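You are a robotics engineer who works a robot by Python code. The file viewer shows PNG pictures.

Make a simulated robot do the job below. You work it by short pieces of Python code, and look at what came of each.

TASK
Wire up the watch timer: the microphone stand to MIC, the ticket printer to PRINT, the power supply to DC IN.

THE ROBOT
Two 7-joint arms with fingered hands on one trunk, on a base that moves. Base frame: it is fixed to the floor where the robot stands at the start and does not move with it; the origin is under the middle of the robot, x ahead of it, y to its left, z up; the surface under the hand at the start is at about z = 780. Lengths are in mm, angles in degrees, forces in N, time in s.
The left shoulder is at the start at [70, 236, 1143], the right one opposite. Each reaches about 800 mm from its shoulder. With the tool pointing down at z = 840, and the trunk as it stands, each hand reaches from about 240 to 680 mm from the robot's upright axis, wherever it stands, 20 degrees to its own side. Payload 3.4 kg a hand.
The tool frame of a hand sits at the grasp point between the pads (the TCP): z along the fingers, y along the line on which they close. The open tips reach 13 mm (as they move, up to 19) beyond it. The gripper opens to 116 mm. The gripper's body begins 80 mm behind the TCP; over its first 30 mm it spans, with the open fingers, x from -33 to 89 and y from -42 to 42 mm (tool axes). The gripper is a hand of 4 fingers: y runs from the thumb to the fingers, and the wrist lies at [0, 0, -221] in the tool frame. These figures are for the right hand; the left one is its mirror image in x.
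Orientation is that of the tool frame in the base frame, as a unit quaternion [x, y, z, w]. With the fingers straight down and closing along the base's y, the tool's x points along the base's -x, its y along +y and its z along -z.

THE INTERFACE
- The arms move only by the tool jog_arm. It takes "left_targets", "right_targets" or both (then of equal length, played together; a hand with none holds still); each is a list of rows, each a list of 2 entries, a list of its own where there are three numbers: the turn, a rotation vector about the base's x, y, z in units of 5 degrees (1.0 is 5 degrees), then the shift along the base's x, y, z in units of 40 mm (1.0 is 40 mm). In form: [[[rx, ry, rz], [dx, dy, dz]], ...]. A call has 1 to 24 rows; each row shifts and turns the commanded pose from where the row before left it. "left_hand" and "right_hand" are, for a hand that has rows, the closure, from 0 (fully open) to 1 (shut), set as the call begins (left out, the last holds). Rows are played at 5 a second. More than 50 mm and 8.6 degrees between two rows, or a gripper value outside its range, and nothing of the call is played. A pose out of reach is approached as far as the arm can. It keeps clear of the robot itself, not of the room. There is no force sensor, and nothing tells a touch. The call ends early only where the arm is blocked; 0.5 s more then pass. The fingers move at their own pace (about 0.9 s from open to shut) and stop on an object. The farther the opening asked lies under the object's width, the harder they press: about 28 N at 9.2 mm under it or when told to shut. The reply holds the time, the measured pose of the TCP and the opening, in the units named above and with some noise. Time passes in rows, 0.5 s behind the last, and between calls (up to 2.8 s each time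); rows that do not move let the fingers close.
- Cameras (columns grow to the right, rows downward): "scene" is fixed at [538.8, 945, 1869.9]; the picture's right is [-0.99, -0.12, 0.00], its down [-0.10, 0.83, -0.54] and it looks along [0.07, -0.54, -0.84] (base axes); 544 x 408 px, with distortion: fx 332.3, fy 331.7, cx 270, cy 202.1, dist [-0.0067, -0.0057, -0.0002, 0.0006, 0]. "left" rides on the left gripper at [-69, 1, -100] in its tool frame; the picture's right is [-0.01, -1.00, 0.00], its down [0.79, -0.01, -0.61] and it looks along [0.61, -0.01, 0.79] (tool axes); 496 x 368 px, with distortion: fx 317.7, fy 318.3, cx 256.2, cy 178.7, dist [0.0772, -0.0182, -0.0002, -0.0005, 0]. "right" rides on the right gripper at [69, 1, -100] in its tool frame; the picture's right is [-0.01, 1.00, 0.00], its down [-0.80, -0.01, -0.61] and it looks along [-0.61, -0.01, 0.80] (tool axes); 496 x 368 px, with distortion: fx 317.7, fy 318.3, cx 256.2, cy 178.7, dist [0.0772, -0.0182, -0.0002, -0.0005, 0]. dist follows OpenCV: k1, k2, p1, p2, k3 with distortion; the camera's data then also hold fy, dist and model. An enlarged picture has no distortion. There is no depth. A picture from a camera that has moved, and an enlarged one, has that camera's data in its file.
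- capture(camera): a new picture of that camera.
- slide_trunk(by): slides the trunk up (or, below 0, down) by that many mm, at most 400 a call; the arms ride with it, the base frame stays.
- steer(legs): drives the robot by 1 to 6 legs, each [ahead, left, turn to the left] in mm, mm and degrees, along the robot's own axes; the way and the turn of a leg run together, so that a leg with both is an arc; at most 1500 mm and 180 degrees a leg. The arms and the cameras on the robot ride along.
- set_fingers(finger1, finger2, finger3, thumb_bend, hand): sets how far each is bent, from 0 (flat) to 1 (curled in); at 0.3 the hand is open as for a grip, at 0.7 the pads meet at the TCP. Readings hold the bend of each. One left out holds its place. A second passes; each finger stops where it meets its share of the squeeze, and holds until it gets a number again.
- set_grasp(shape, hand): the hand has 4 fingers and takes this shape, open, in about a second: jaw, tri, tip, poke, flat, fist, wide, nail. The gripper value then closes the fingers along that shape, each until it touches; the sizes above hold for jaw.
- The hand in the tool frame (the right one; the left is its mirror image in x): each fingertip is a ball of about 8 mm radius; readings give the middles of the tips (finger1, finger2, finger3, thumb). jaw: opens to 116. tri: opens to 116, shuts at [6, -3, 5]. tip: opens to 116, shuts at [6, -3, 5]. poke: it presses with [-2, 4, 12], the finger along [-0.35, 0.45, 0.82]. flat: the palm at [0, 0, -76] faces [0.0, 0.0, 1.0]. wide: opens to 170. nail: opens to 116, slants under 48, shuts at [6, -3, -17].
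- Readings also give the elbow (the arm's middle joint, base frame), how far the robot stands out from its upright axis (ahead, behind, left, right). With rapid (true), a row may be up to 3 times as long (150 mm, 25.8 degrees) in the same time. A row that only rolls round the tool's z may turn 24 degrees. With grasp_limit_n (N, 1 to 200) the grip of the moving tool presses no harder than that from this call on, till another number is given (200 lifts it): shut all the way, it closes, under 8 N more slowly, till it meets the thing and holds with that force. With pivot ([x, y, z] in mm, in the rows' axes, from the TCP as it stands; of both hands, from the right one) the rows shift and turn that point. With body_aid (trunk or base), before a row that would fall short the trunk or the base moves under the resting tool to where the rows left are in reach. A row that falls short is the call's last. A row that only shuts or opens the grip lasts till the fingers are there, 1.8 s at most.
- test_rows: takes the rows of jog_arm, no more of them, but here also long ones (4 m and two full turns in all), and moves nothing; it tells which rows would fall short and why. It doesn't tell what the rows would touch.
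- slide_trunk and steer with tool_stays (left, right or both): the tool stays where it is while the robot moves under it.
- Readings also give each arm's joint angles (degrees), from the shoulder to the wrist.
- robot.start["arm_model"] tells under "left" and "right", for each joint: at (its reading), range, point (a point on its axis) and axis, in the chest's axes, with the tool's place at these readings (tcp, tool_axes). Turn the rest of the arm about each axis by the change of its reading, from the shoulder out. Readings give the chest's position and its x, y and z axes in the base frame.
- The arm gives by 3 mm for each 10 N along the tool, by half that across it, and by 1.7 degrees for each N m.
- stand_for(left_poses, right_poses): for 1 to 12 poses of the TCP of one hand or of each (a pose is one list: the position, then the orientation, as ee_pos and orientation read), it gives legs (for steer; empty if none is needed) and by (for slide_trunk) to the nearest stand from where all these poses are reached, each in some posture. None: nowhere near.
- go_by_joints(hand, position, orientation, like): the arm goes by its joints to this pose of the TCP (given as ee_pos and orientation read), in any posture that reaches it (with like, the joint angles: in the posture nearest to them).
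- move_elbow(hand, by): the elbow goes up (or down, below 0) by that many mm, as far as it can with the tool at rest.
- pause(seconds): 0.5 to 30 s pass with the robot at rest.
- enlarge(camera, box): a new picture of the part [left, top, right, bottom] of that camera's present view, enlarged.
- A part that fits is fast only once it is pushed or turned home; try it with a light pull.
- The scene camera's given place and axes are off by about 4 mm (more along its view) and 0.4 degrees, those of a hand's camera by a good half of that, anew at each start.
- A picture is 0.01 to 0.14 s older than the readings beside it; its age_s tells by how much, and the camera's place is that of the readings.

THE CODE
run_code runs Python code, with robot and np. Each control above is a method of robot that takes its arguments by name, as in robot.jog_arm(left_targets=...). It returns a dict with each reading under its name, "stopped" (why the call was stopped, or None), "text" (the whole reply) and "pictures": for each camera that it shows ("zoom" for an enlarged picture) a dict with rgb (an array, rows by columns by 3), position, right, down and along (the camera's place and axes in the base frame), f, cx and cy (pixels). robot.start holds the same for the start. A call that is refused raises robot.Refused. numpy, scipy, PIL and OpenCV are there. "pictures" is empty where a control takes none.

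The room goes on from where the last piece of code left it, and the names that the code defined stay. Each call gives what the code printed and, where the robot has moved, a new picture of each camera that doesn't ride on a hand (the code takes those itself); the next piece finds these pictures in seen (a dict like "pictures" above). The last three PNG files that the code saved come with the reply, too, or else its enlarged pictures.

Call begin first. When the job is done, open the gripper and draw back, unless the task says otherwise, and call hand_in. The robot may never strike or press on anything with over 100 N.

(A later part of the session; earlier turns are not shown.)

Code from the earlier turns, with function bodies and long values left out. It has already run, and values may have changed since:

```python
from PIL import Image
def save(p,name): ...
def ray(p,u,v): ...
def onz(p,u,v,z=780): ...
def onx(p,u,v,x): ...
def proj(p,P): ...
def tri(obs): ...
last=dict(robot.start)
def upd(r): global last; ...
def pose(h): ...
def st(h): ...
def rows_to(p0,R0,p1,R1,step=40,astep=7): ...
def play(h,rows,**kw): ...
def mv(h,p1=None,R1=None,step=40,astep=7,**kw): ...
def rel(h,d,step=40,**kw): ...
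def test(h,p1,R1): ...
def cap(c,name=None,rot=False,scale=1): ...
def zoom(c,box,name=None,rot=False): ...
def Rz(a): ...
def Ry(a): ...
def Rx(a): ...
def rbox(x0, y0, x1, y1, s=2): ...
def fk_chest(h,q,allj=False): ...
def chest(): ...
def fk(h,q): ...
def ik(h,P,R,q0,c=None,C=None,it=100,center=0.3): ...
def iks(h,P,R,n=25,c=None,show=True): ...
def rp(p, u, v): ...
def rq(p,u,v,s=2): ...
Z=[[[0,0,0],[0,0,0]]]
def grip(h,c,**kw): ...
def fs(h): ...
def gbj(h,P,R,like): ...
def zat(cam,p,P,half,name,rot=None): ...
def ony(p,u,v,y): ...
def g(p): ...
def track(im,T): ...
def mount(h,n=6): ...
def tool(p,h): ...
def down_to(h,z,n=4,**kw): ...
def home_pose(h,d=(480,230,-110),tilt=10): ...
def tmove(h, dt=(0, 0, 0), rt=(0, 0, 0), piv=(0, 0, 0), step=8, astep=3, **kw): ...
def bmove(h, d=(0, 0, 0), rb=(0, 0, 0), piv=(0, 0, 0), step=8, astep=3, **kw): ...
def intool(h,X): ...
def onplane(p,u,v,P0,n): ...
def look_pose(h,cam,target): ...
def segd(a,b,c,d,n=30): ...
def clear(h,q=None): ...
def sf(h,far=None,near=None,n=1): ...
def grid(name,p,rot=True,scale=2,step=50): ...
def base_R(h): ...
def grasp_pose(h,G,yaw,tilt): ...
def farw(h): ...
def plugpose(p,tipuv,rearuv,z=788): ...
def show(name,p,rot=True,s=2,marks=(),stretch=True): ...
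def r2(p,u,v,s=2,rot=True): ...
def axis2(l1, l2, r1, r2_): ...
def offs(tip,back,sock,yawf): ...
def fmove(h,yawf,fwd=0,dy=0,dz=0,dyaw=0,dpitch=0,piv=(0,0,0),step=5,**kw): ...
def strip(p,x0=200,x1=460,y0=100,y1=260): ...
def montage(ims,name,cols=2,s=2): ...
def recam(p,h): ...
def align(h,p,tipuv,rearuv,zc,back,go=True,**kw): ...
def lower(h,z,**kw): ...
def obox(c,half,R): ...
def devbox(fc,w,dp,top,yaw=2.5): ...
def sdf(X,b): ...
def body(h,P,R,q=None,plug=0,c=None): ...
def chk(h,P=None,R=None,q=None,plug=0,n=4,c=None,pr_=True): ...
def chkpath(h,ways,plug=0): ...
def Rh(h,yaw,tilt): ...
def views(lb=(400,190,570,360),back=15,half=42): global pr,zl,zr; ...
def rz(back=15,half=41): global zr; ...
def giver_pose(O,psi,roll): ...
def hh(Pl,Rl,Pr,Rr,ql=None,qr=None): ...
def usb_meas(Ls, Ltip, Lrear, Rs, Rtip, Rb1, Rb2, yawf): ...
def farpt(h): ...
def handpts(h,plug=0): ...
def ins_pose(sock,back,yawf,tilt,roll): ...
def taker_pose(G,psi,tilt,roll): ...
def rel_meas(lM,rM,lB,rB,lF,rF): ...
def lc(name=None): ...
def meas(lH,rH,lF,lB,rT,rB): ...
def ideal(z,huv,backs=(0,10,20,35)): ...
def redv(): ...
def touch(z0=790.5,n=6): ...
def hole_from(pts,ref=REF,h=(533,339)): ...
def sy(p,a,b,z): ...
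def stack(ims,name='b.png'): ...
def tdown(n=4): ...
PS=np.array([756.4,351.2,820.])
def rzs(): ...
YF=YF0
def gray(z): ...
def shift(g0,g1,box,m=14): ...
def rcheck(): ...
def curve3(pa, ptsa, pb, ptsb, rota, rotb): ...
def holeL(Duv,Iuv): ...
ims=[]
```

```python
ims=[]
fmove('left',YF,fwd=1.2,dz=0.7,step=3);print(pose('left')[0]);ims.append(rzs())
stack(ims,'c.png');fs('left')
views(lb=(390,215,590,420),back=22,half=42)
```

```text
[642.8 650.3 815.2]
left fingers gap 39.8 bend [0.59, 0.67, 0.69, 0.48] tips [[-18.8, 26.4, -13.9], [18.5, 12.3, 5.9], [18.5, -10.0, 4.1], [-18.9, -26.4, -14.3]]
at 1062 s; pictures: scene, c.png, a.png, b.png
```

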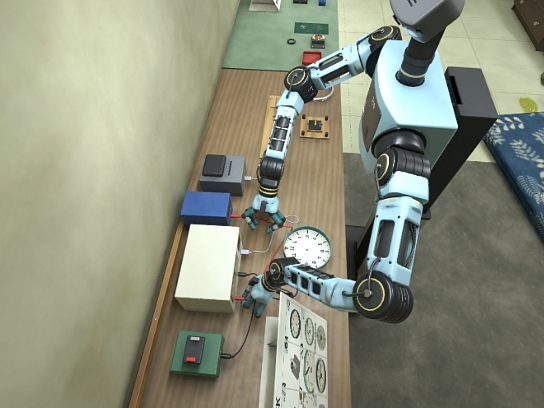

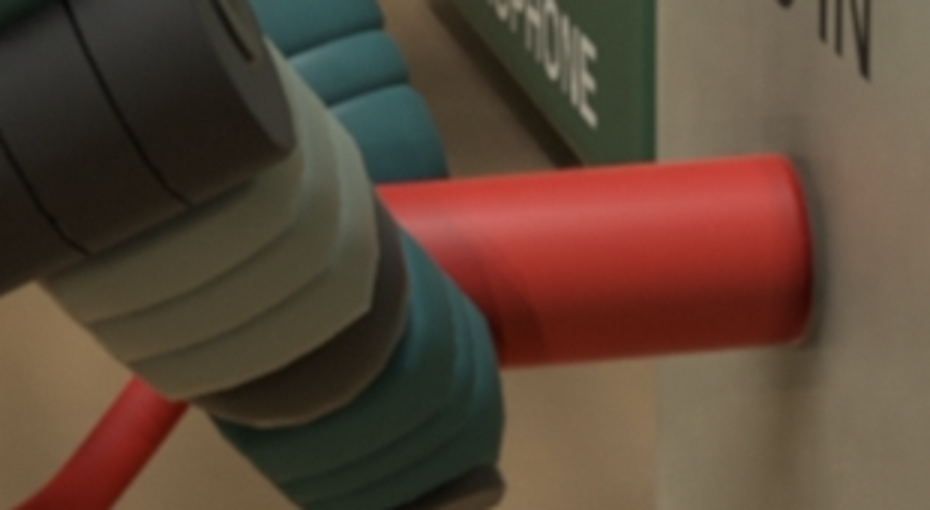

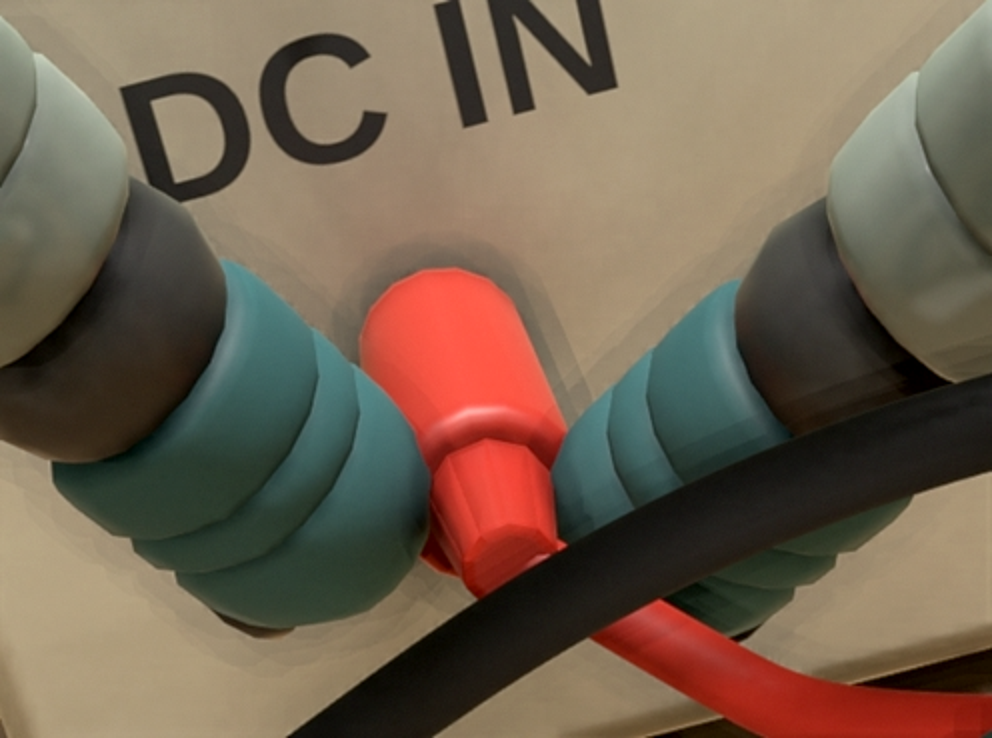

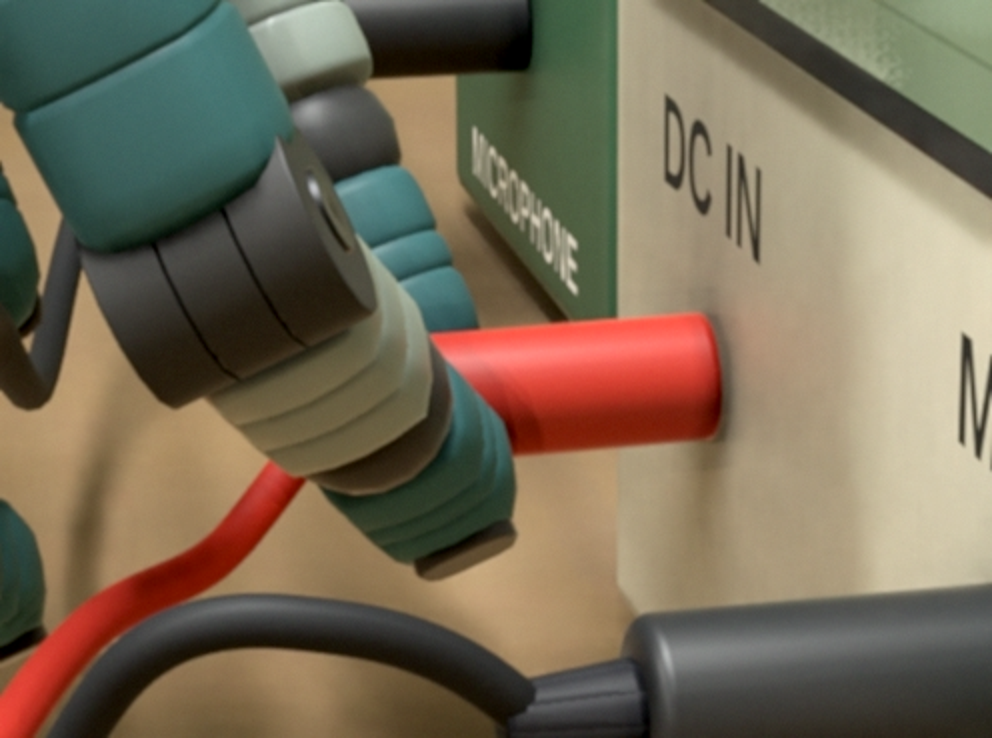

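```python
ims=[rzs()]
fmove('left',YF,fwd=1.5,step=3);print(pose('left')[0]);ims.append(rzs())
fmove('left',YF,fwd=-4.0,step=3);print(pose('left')[0]);ims.append(rzs())
stack(ims,'c.png');fs('left')
views(lb=(390,215,590,420),back=22,half=42)
l=cap('left');show('a.png',l)
```

```text
[644.  650.9 815.6]
[643.3 650.7 815.7]
left fingers gap 39.8 bend [0.59, 0.67, 0.69, 0.48] tips [[-18.8, 26.4, -13.9], [19.0, 12.1, 5.2], [18.5, -10.0, 4.1], [-18.9, -26.4, -14.3]]
at 1063 s; pictures: scene, c.png, b.png, a.png
```

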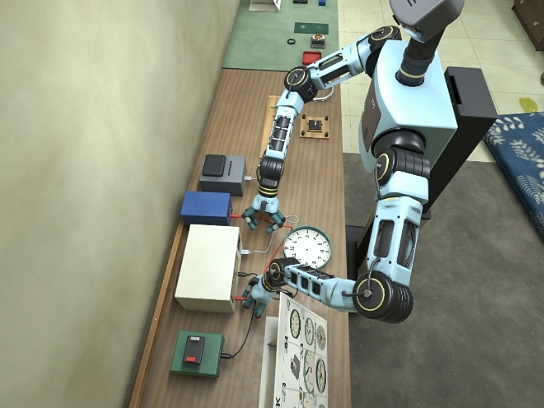

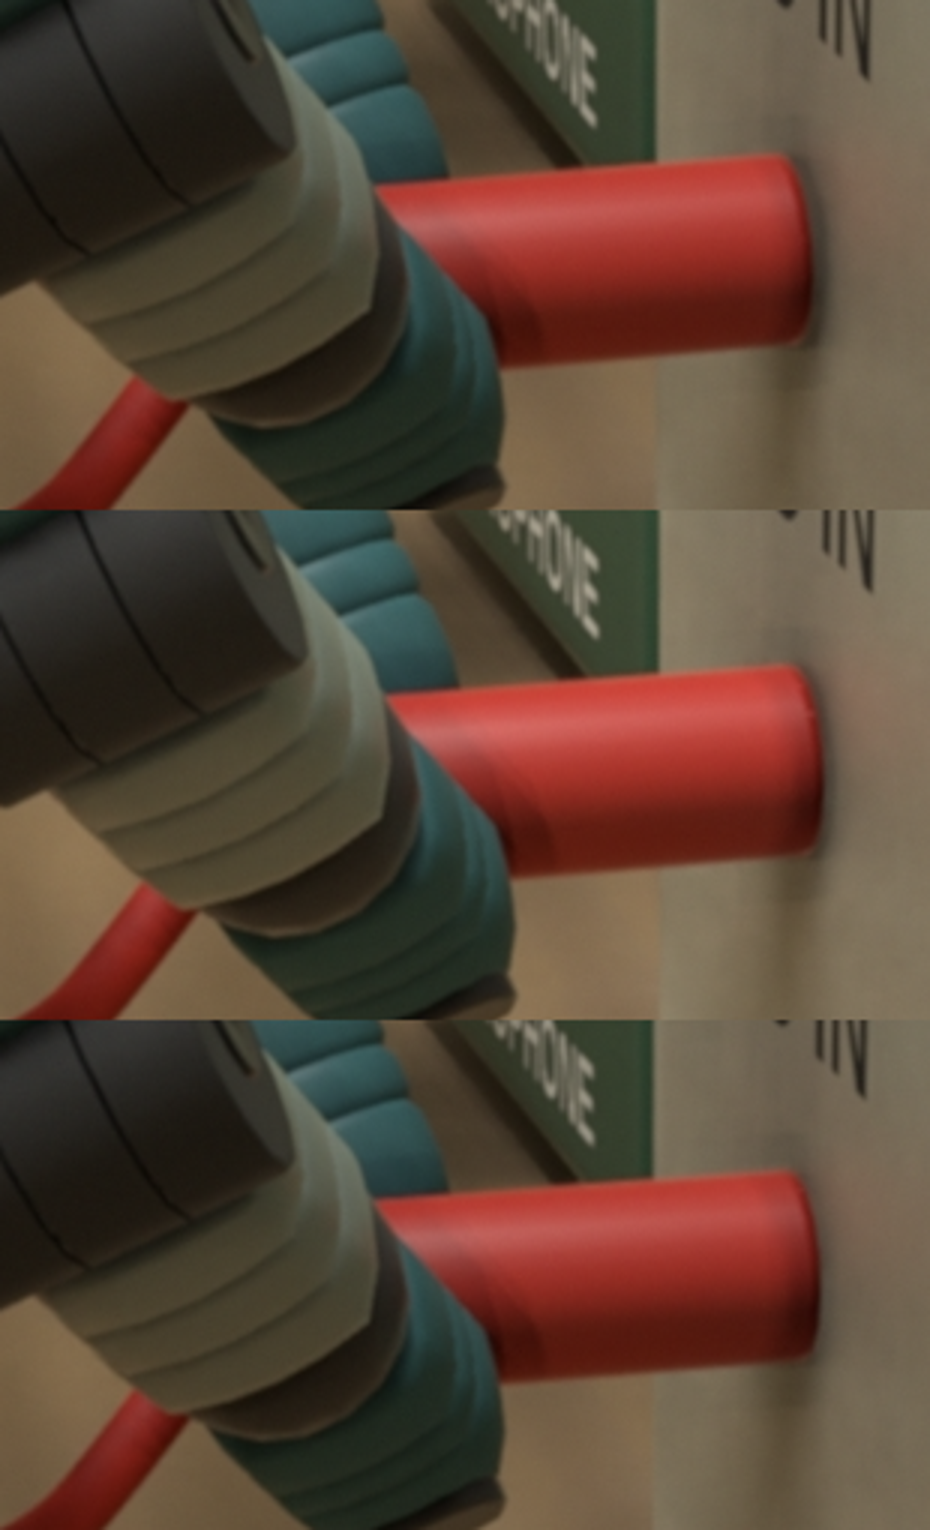

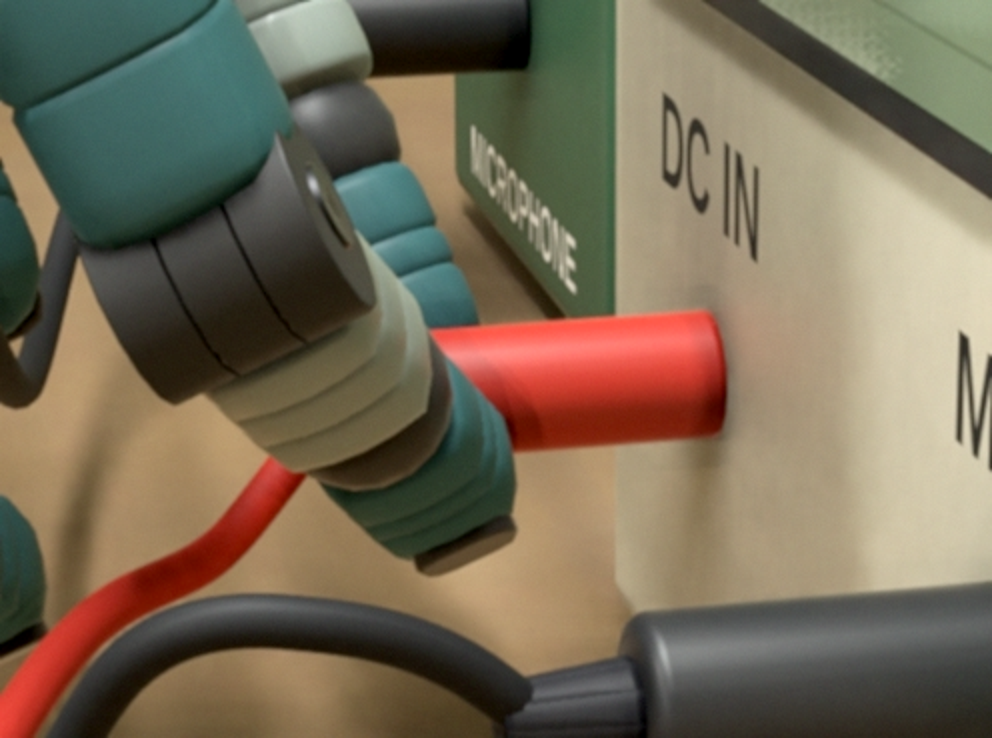

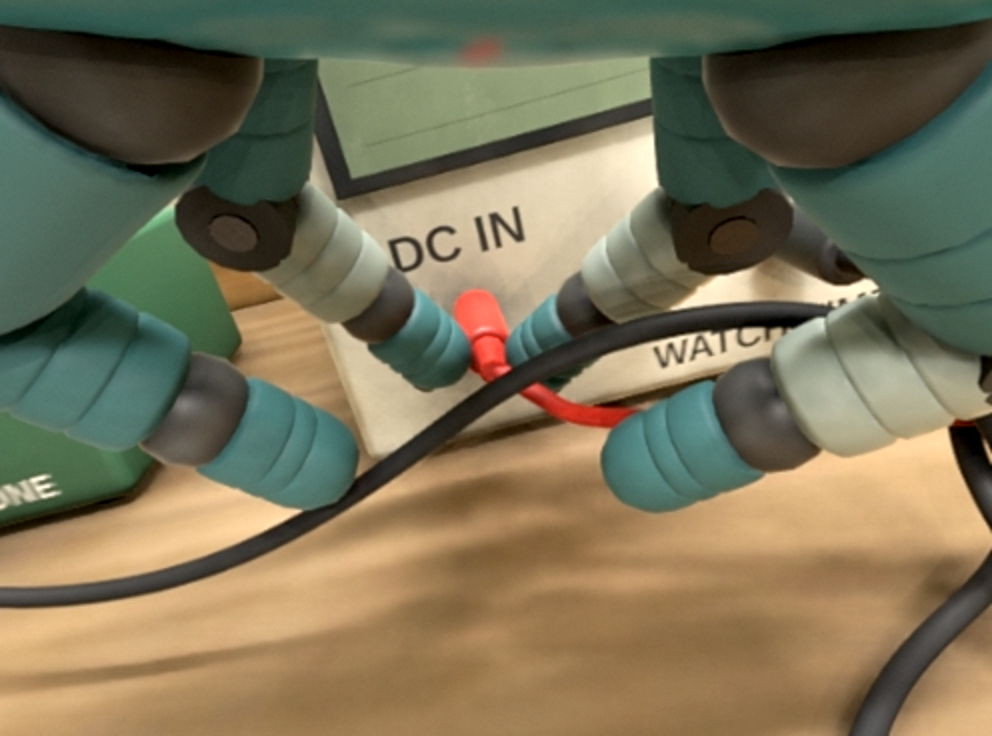

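```python
sf('left',far=0.62);fs('left')
ims=[rzs()]
fmove('left',YF,fwd=-8,dz=5,step=4);fmove('left',YF,fwd=-20,dz=6,step=5);st('left');chk('left')
ims.append(rzs());stack(ims,'c.png')
l=cap('left');show('a.png',l)
r=cap('right');show('b.png',r)
```

```text
left fingers gap 39.8 bend [0.59, 0.61, 0.62, 0.48] tips [[-18.8, 26.4, -13.9], [18.8, 20.2, 4.6], [19.0, -19.7, 4.4], [-18.9, -26.4, -14.3]]
left t 1066.6 pos [616.2 647.7 826.7] x [ 0.88 -0.16  0.44] y [-0.05 -0.97 -0.24] z [ 0.47  0.19 -0.86] gap 39.8 
  J [10.9, 81.9, -61.4, 112.5, 14.6, -42.5, -26.0] elbow [330.1, 727.5, 1229.7] base [234.4, 226.3, -0.2] chestz 1289.3
[(17, 'sign', 'wrist'), (21, 'sign', 'flange'), (23, 'sign', 'fore'), (25, 'plugA', 'fpip')]
at 1067 s; pictures: scene, c.png, a.png, b.png
```

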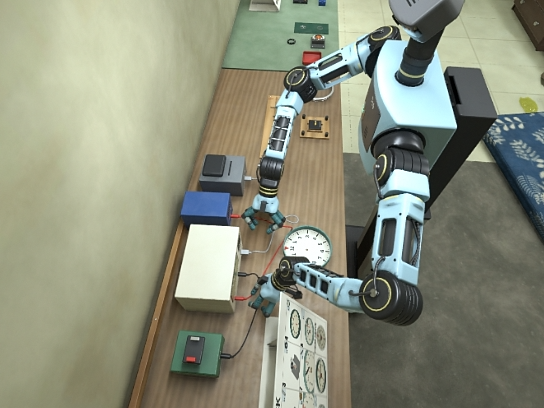

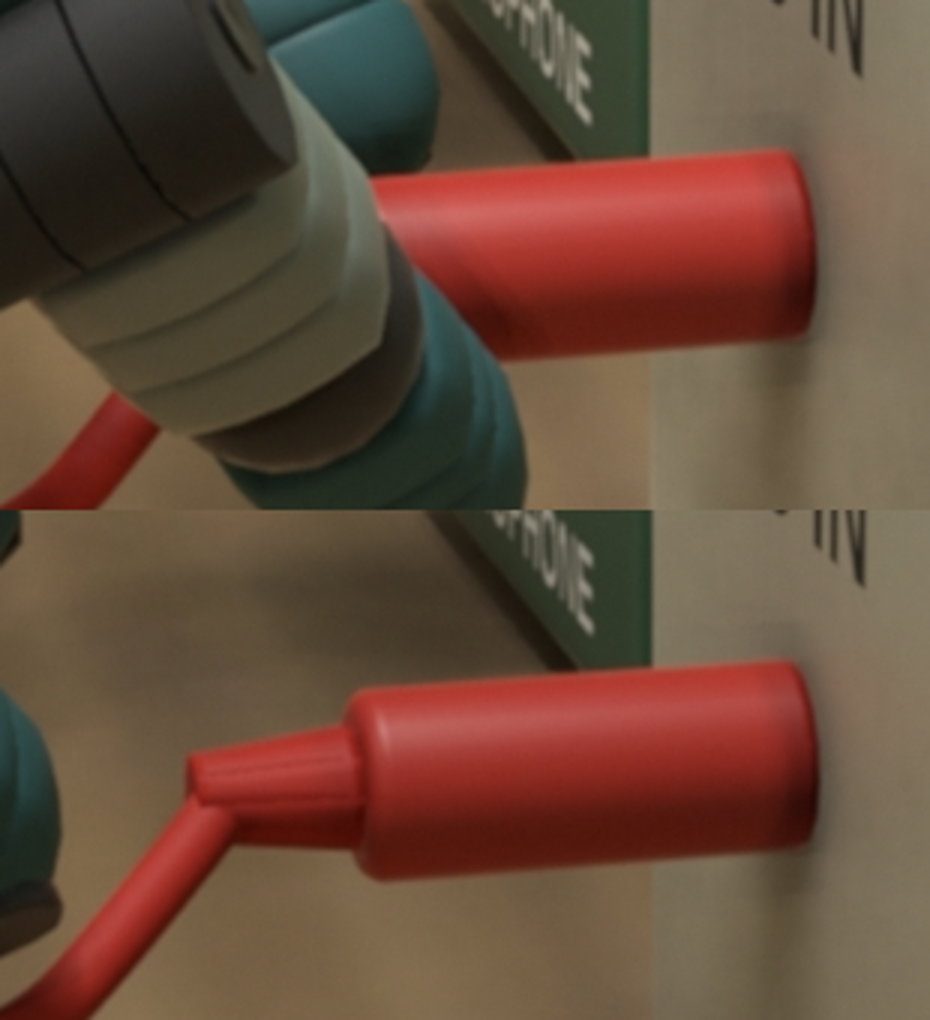

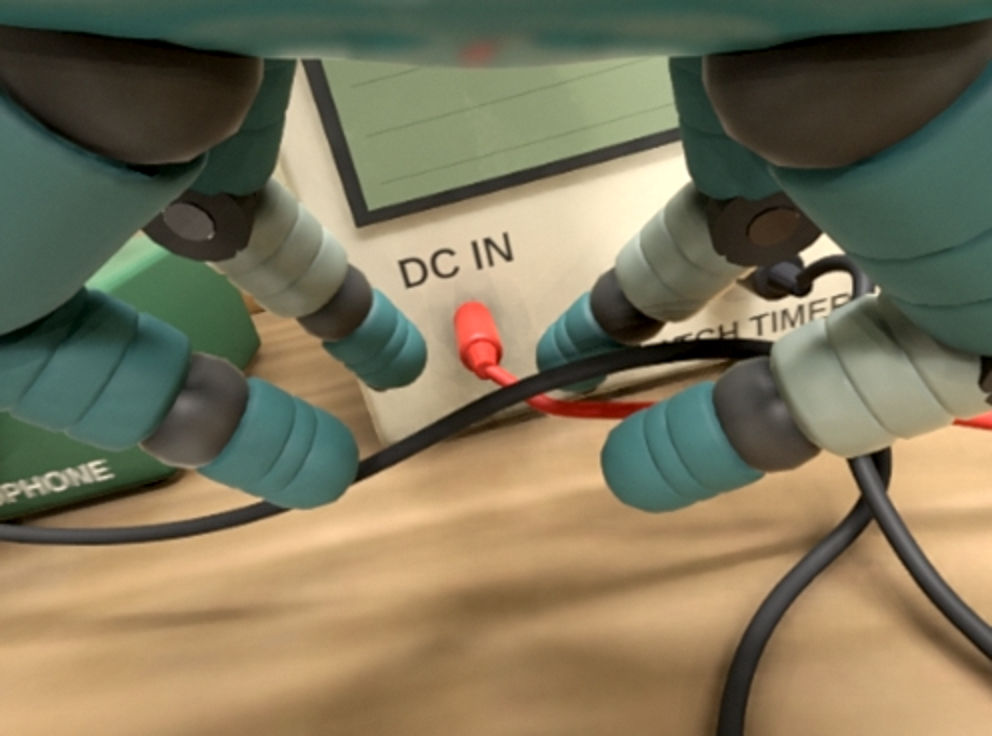

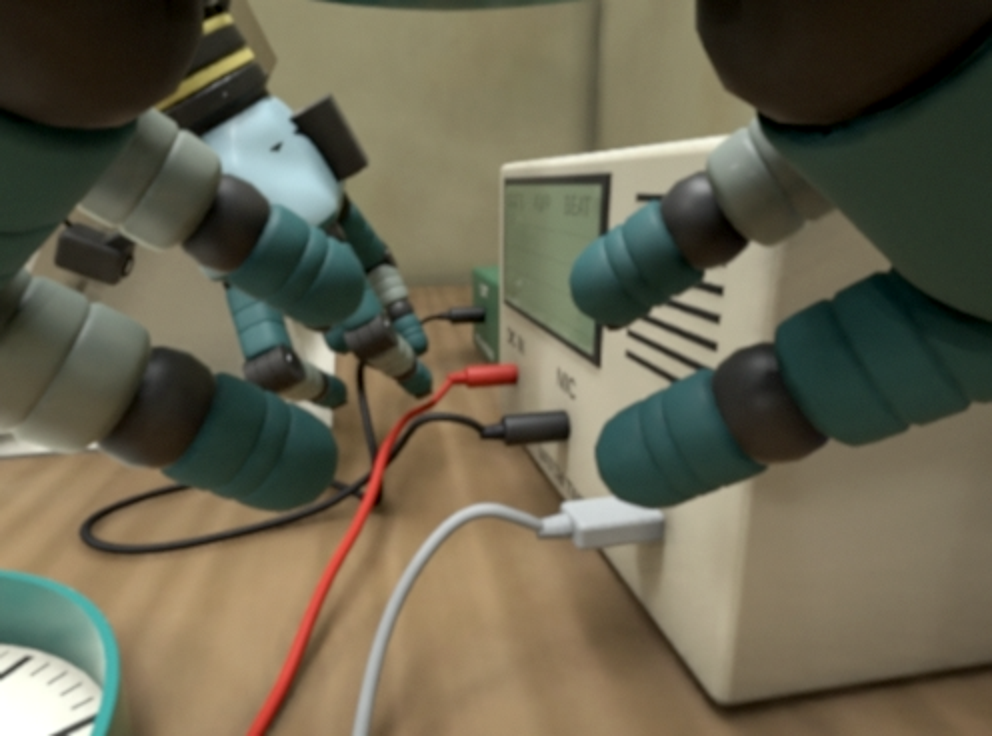

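```python
P0,R0=pose('left')
w1=(P0+[0,-8,32],R0);w2=(P0+[-5,-70,75],R0)
chkpath('left',[(P0,R0),w1,w2])
print(robot.test_rows(left_targets=rows_to(P0,R0,*w1,8,3)+rows_to(*w1,*w2,15,3))['text'][:100])
mv('left',*w1,step=6);r=cap('right');show('b.png',r)
l=cap('left');show('a.png',l)
```

```text
[616. 640. 859.] [(17, 'sign', 'wrist'), (21, 'sign', 'flange'), (24, 'sign', 'cam'), (25, 'plugA', 'fpip')]
[611. 578. 902.] [(26, 'sign', 'cam'), (28, 'sign', 'flange'), (29, 'sign', 'wrist'), (30, 'sign', 'palm')]
every row is in reach
left fingertips at the last pose, as now bent (base frame): [[587.0, 554.0, 89
at 1068 s; pictures: scene, b.png, a.png
```

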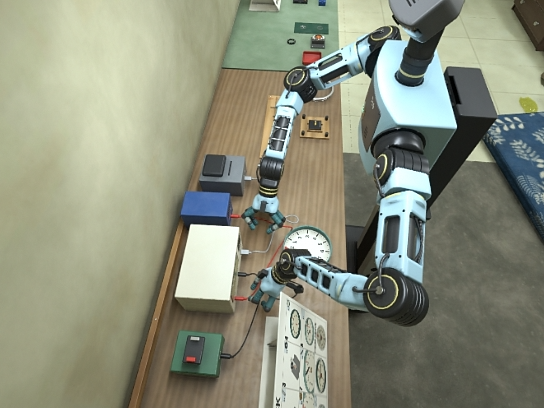

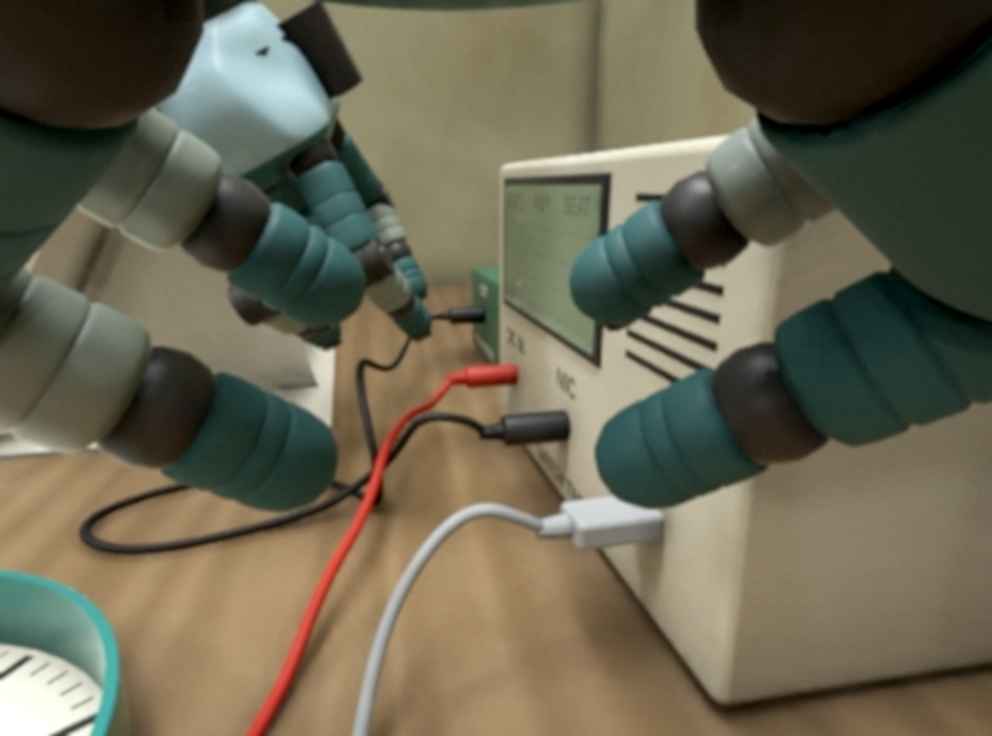

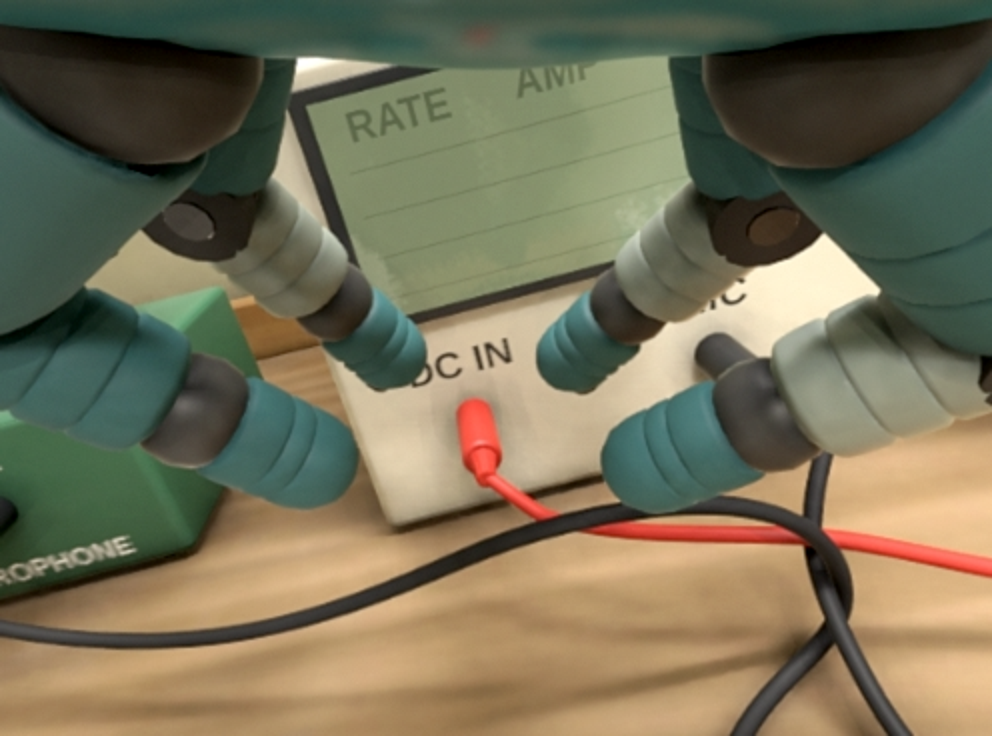

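```python
z1=zoom('right',rbox(430,280,610,415));z2=zoom('right',rbox(470,375,650,510))
P0,R0=pose('right')
bmove('right',[-3,-55,18],step=15,right_hand=0.35)
pr=cap('right');show('c.png',pr)
z3=zat('right',pr,[680,488,820],45,None)
a=np.hstack([np.asarray(z['rgb'])[::-1,::-1] for z in (z1,z2)]);Image.fromarray(a.astype(np.uint8)).resize((a.shape[1]*3//2,a.shape[0]*3//2),Image.BICUBIC).save('a.png');show('b.png',z3)
```

```text
at 1070 s; pictures: scene, c.png, a.png, b.png
```

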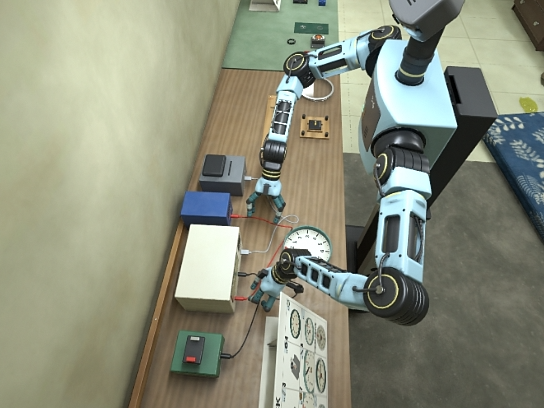

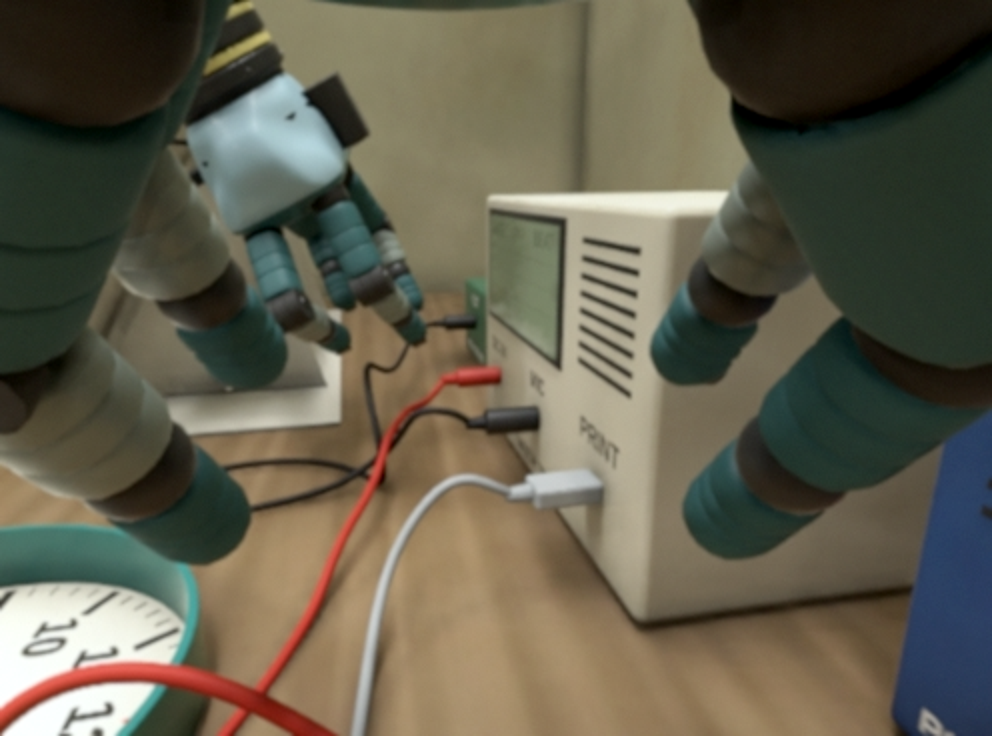

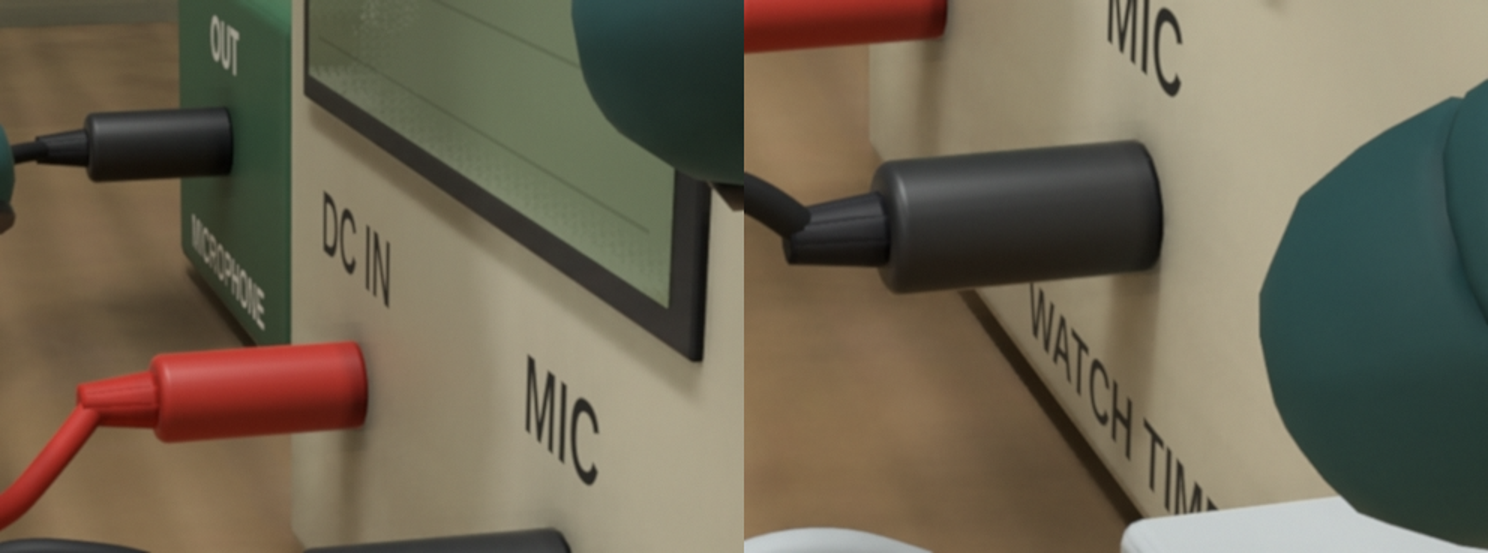

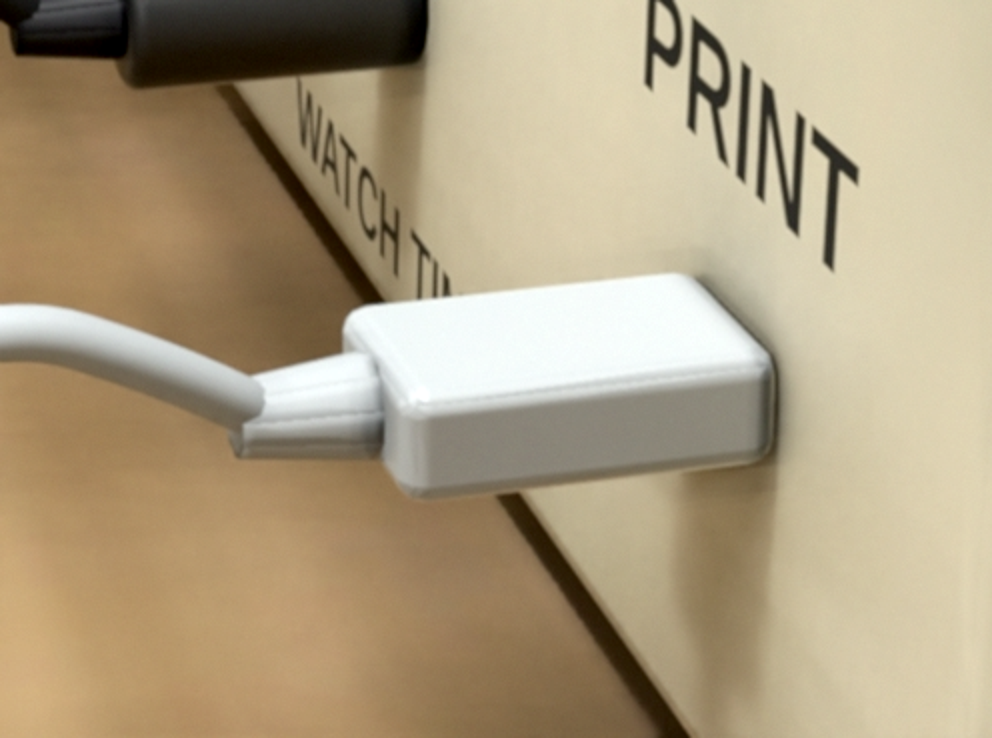

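```python
Pr,Rr=look_pose('right',np.array([610,130,945.]),PS+[-45,0,0])
print(Pr);chkpath('right',[pose('right'),(Pr,Rr)]);test('right',Pr,Rr)
Pl,Rl=taker_pose([605,450,935],-58,25,0)
w2=(pose('left')[0]+[-3,-65,45],pose('left')[1])
chkpath('left',[pose('left'),w2,(Pl,Rl)]);print(robot.test_rows(left_targets=rows_to(*pose('left'),*w2,20,5)+rows_to(*w2,Pl,Rl,25,6))['text'][:400])
hh(Pl,Rl,Pr,Rr)
```

```text
[654.74 225.2  884.19]
[655. 225. 884.] [(32, 'printer', 'fpip'), (32, 'printer', 'npip'), (41, 'printer', 'fdip'), (50, 'printer', 'ndip')]
every row is in reach
right fingertips at the last pose, as now bent (base frame): [[606.0, 231.0, 871.0], [620.0, 262.0, 887.0], [704.0, 223.0, 887.0], [689.0, 193.0, 871.0]]
[612. 575. 906.] [(25, 'sign', 'cam'), (27, 'sign', 'flange'), (29, 'sign', 'palm'), (29, 'sign', 'wrist')]
[595. 466. 931.] [(49, 'timer', 'ftip'), (54, 'timer', 'fdip'), (55, 'timer', 'npip'), (57, 'timer', 'fpip')]
every row is in reach
left fingertips at the last pose, as now bent (base frame): [[560.0, 473.0, 934.0], [588.0, 441.0, 933.0], [622.0, 463.0, 934.0], [605.0, 502.0, 934.0]]
[(170.8, 'fdip', 'fpip'), (171.8, 'ftip', 'fpip'), (174.6, 'fpip', 'fpip'), (183.8, 'ftip', 'fdip'), (185.3, 'fdip', 'fprox')]
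at 1070 s; pictures: scene
```

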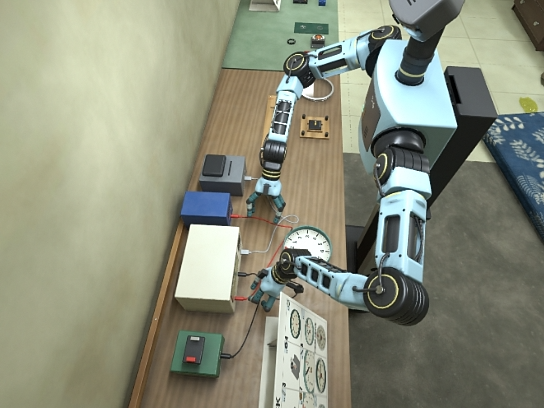

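```python
Pr,Rr=look_pose('right',np.array([580,130,985.]),PS+[-45,0,0])
print(Pr);chkpath('right',[pose('right'),(Pr,Rr)])
mv('right',Pr,Rr,step=25,astep=6);st('right')
pr=cap('right');z1=zat('right',pr,PS+[-15,0,0],42,None);show('a.png',z1)
Pr2,Rr2=look_pose('right',np.array([500,-20,1030.]),[690,180,820])
chkpath('right',[pose('right'),(Pr2,Rr2)]);test('right',Pr2,Rr2)
play('left',rows_to(*pose('left'),*w2,20,5)+rows_to(*w2,Pl,Rl,25,6));st('left')
pl=cap('left');show('c.png',pl)
z2=zat('left',pl,[718,174,820],42,None);show('b.png',z2)
```

```text
[631.36 214.51 914.42]
[631. 215. 914.] [(58, 'printer', 'npip'), (64, 'printer', 'fpip'), (75, 'printer', 'fdip'), (76, 'printer', 'ndip')]
right t 1071.5 pos [629.1 215.4 914. ] x [-0.48 -0.81 -0.34] y [-0.86  0.51 -0.  ] z [ 0.17  0.29 -0.94] gap 75.7 
  J [71.6, 33.3, -102.6, 112.5, 56.5, -57.9, -61.6] elbow [530.9, -137.6, 1208.0] base [234.4, 226.3, -0.2] chestz 1292.4
[565.  47. 952.] [(72, 'printer', 'fpip'), (76, 'printer', 'npip'), (79, 'printer', 'fdip'), (88, 'printer', 'ftip')]
every row is in reach
right fingertips at the last pose, as now bent (base frame): [[521.0, 65.0, 942.0], [547.0, 91.0, 952.0], [613.0, 28.0, 952.0], [587.0, 2.0, 942.0]]
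left t 1074.8 pos [596.8 467.6 929.5] x [ 0.48 -0.77  0.42] y [-0.85 -0.53 -0.  ] z [ 0.22 -0.36 -0.91] gap 39.8 
  J [21.0, 84.7, -53.6, 129.0, 70.7, -44.7, -104.2] elbow [340.4, 733.5, 1252.1] base [234.4, 226.3, -0.2] chestz 1292.3
at 1075 s; pictures: scene, a.png, c.png, b.png
```

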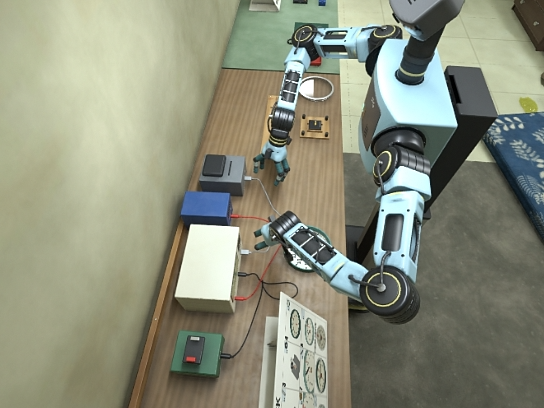

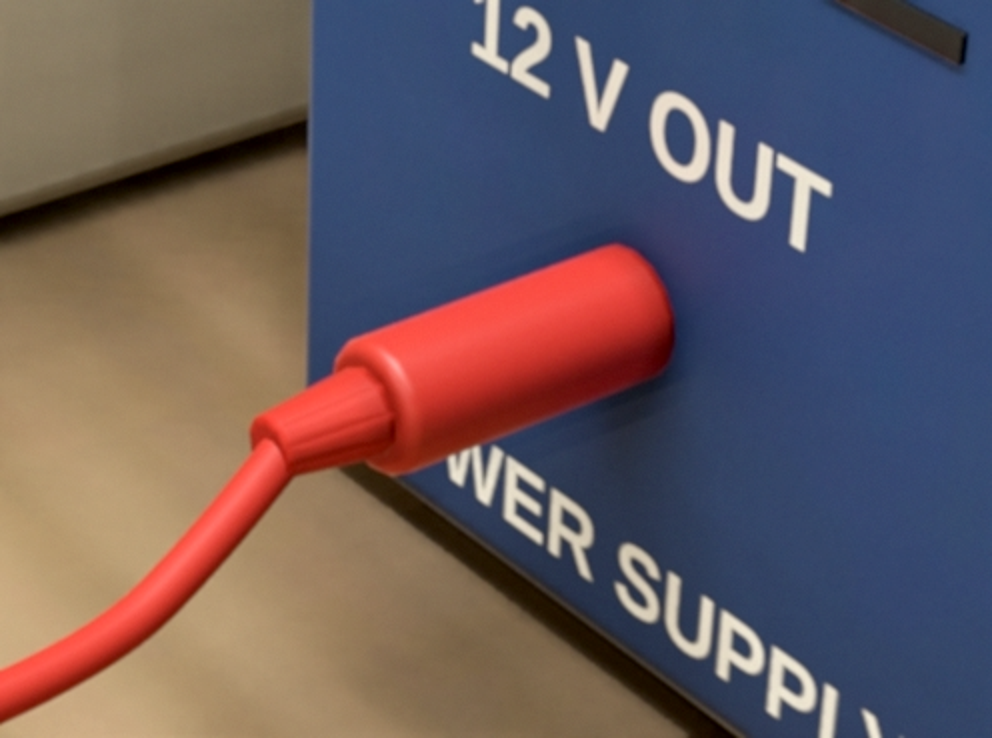

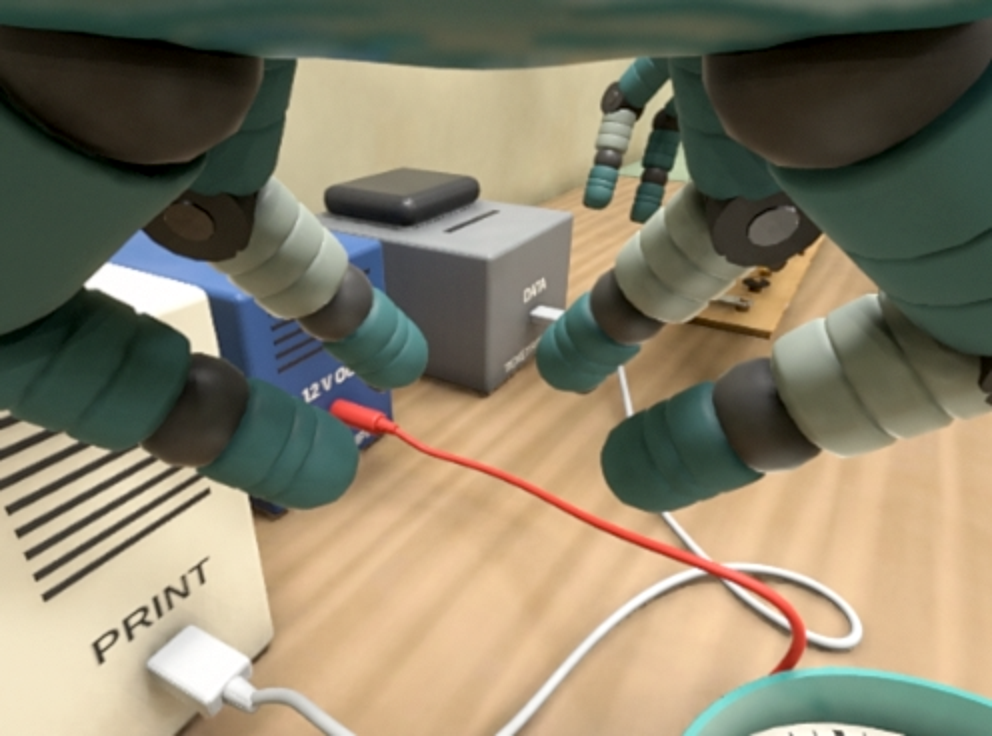

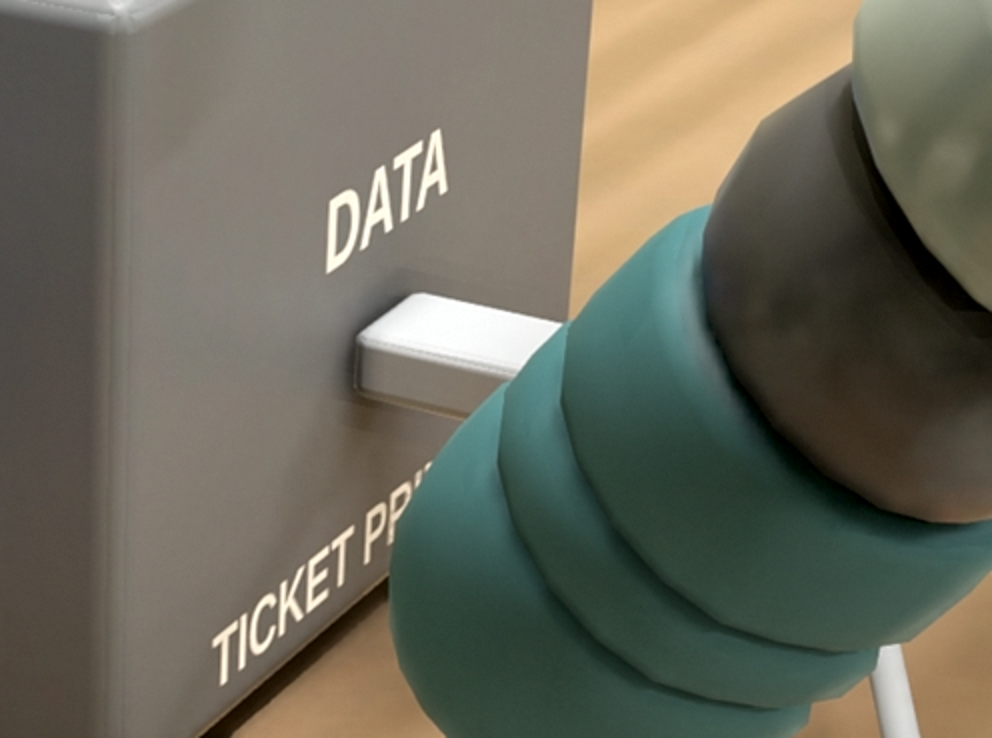

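```python
r=upd(robot.slide_trunk(by=130));print(r['text'][:200]);st('left');st('right')
s0=robot.start['pictures']['scene']
print(onz(s0,487,135,100),onz(s0,520,210,100))
print({k:v for k,v in last.items() if 'stand' in k or 'out' in k})
Pr3,Rr3=pose('right');Pr3=Pr3+[-90,-170,0]
test('right',Pr3,Rr3)
```

```text
time_s: 1077.0
left_ee_pos: [596.1, 466.9, 1059.1]
left_orientation: [0.855, -0.472, 0.188, 0.105]
left_finger_gap: 39.8
left_shape: fingers
left_bend: [0.59, 0.62, 0.62, 0.48]
left_fingertips: [[-18.
left t 1077.0 pos [ 596.1  466.9 1059.1] x [ 0.48 -0.77  0.42] y [-0.85 -0.53  0.  ] z [ 0.22 -0.36 -0.91] gap 39.8 
  J [22.9, 85.0, -55.1, 129.4, 71.0, -44.8, -103.9] elbow [335.9, 730.7, 1382.0] base [234.4, 226.3, -0.2] chestz 1418.6
right t 1077.0 pos [ 630.1  216.1 1041.7] x [-0.48 -0.81 -0.34] y [-0.86  0.51 -0.  ] z [ 0.17  0.29 -0.94] gap 75.7 
  J [72.0, 33.2, -102.6, 112.7, 57.0, -58.2, -61.5] elbow [530.8, -138.8, 1339.0] base [234.4, 226.3, -0.2] chestz 1418.6
[-829.94 -960.25  100.  ] [-887.14 -317.9   100.  ]
{'stands out': [463.0, 263.0, 575.0, 425.0], "right joints allow a turn about the tool's z of": [290.0, -140.0], "left joints allow a turn about the tool's z of": [60.0, -270.0], 'right hand out of reach, approached as far as the arm can': 'row 10 (row 10: the arm is stretched; short by 6.0 mm and 0.0 degrees)', 'left hand out of reach, approached as far as the arm can': 'row 2 (row 2: joint 4 at its end (1 is at the shoulder); short by 19.0 mm and 3.0 degrees)'}
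every row is in reach
right fingertips at the last pose, as now bent (base frame): [[492.0, 55.0, 1033.0], [510.0, 86.0, 1046.0], [589.0, 38.0, 1046.0], [570.0, 8.0, 1033.0]]
at 1077 s; pictures: scene
```

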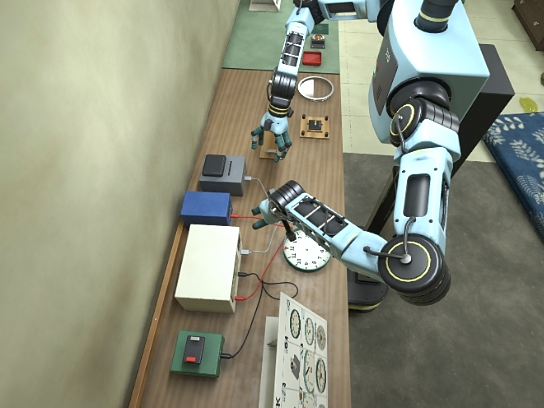

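```python
upd(robot.set_grasp(shape='jaw',hand='left'));upd(robot.set_grasp(shape='jaw',hand='right'))
upd(robot.jog_arm(left_targets=Z,right_targets=Z,left_hand=0,right_hand=0))
r=upd(robot.steer(legs=[[-230,0,0]]));print(r.get('stopped'));st('left');st('right')
upd(robot.pause(seconds=3))
s1=cap('scene')
def crop(p): return np.asarray(p['rgb'])[60:408,150:360]
a=np.hstack([crop(s0),crop(s1)]);Image.fromarray(a.astype(np.uint8)).resize((a.shape[1]*3,a.shape[0]*3),Image.BICUBIC).save('a.png')
s=zoom('scene',[170,150,340,277]);show('b.png',s,rot=False)
s=zoom('scene',[160,255,330,382]);show('c.png',s,rot=False)
```

```text
None
left t 1081.6 pos [ 366.5  466.3 1058.8] x [ 0.48 -0.77  0.42] y [-0.85 -0.53  0.  ] z [ 0.22 -0.36 -0.91] gap 115.2 
  J [22.8, 85.3, -55.0, 129.5, 71.1, -44.4, -104.0] elbow [106.5, 732.1, 1382.2] base [4.9, 228.2, -0.2] chestz 1419.4
right t 1081.6 pos [ 399.8  215.5 1043.7] x [-0.48 -0.81 -0.34] y [-0.86  0.51 -0.  ] z [ 0.17  0.29 -0.94] gap 115.2 
  J [72.1, 33.3, -102.5, 112.7, 57.1, -58.2, -61.6] elbow [298.8, -136.1, 1337.6] base [4.9, 228.2, -0.2] chestz 1419.4
at 1085 s; pictures: scene, a.png, b.png, c.png
```

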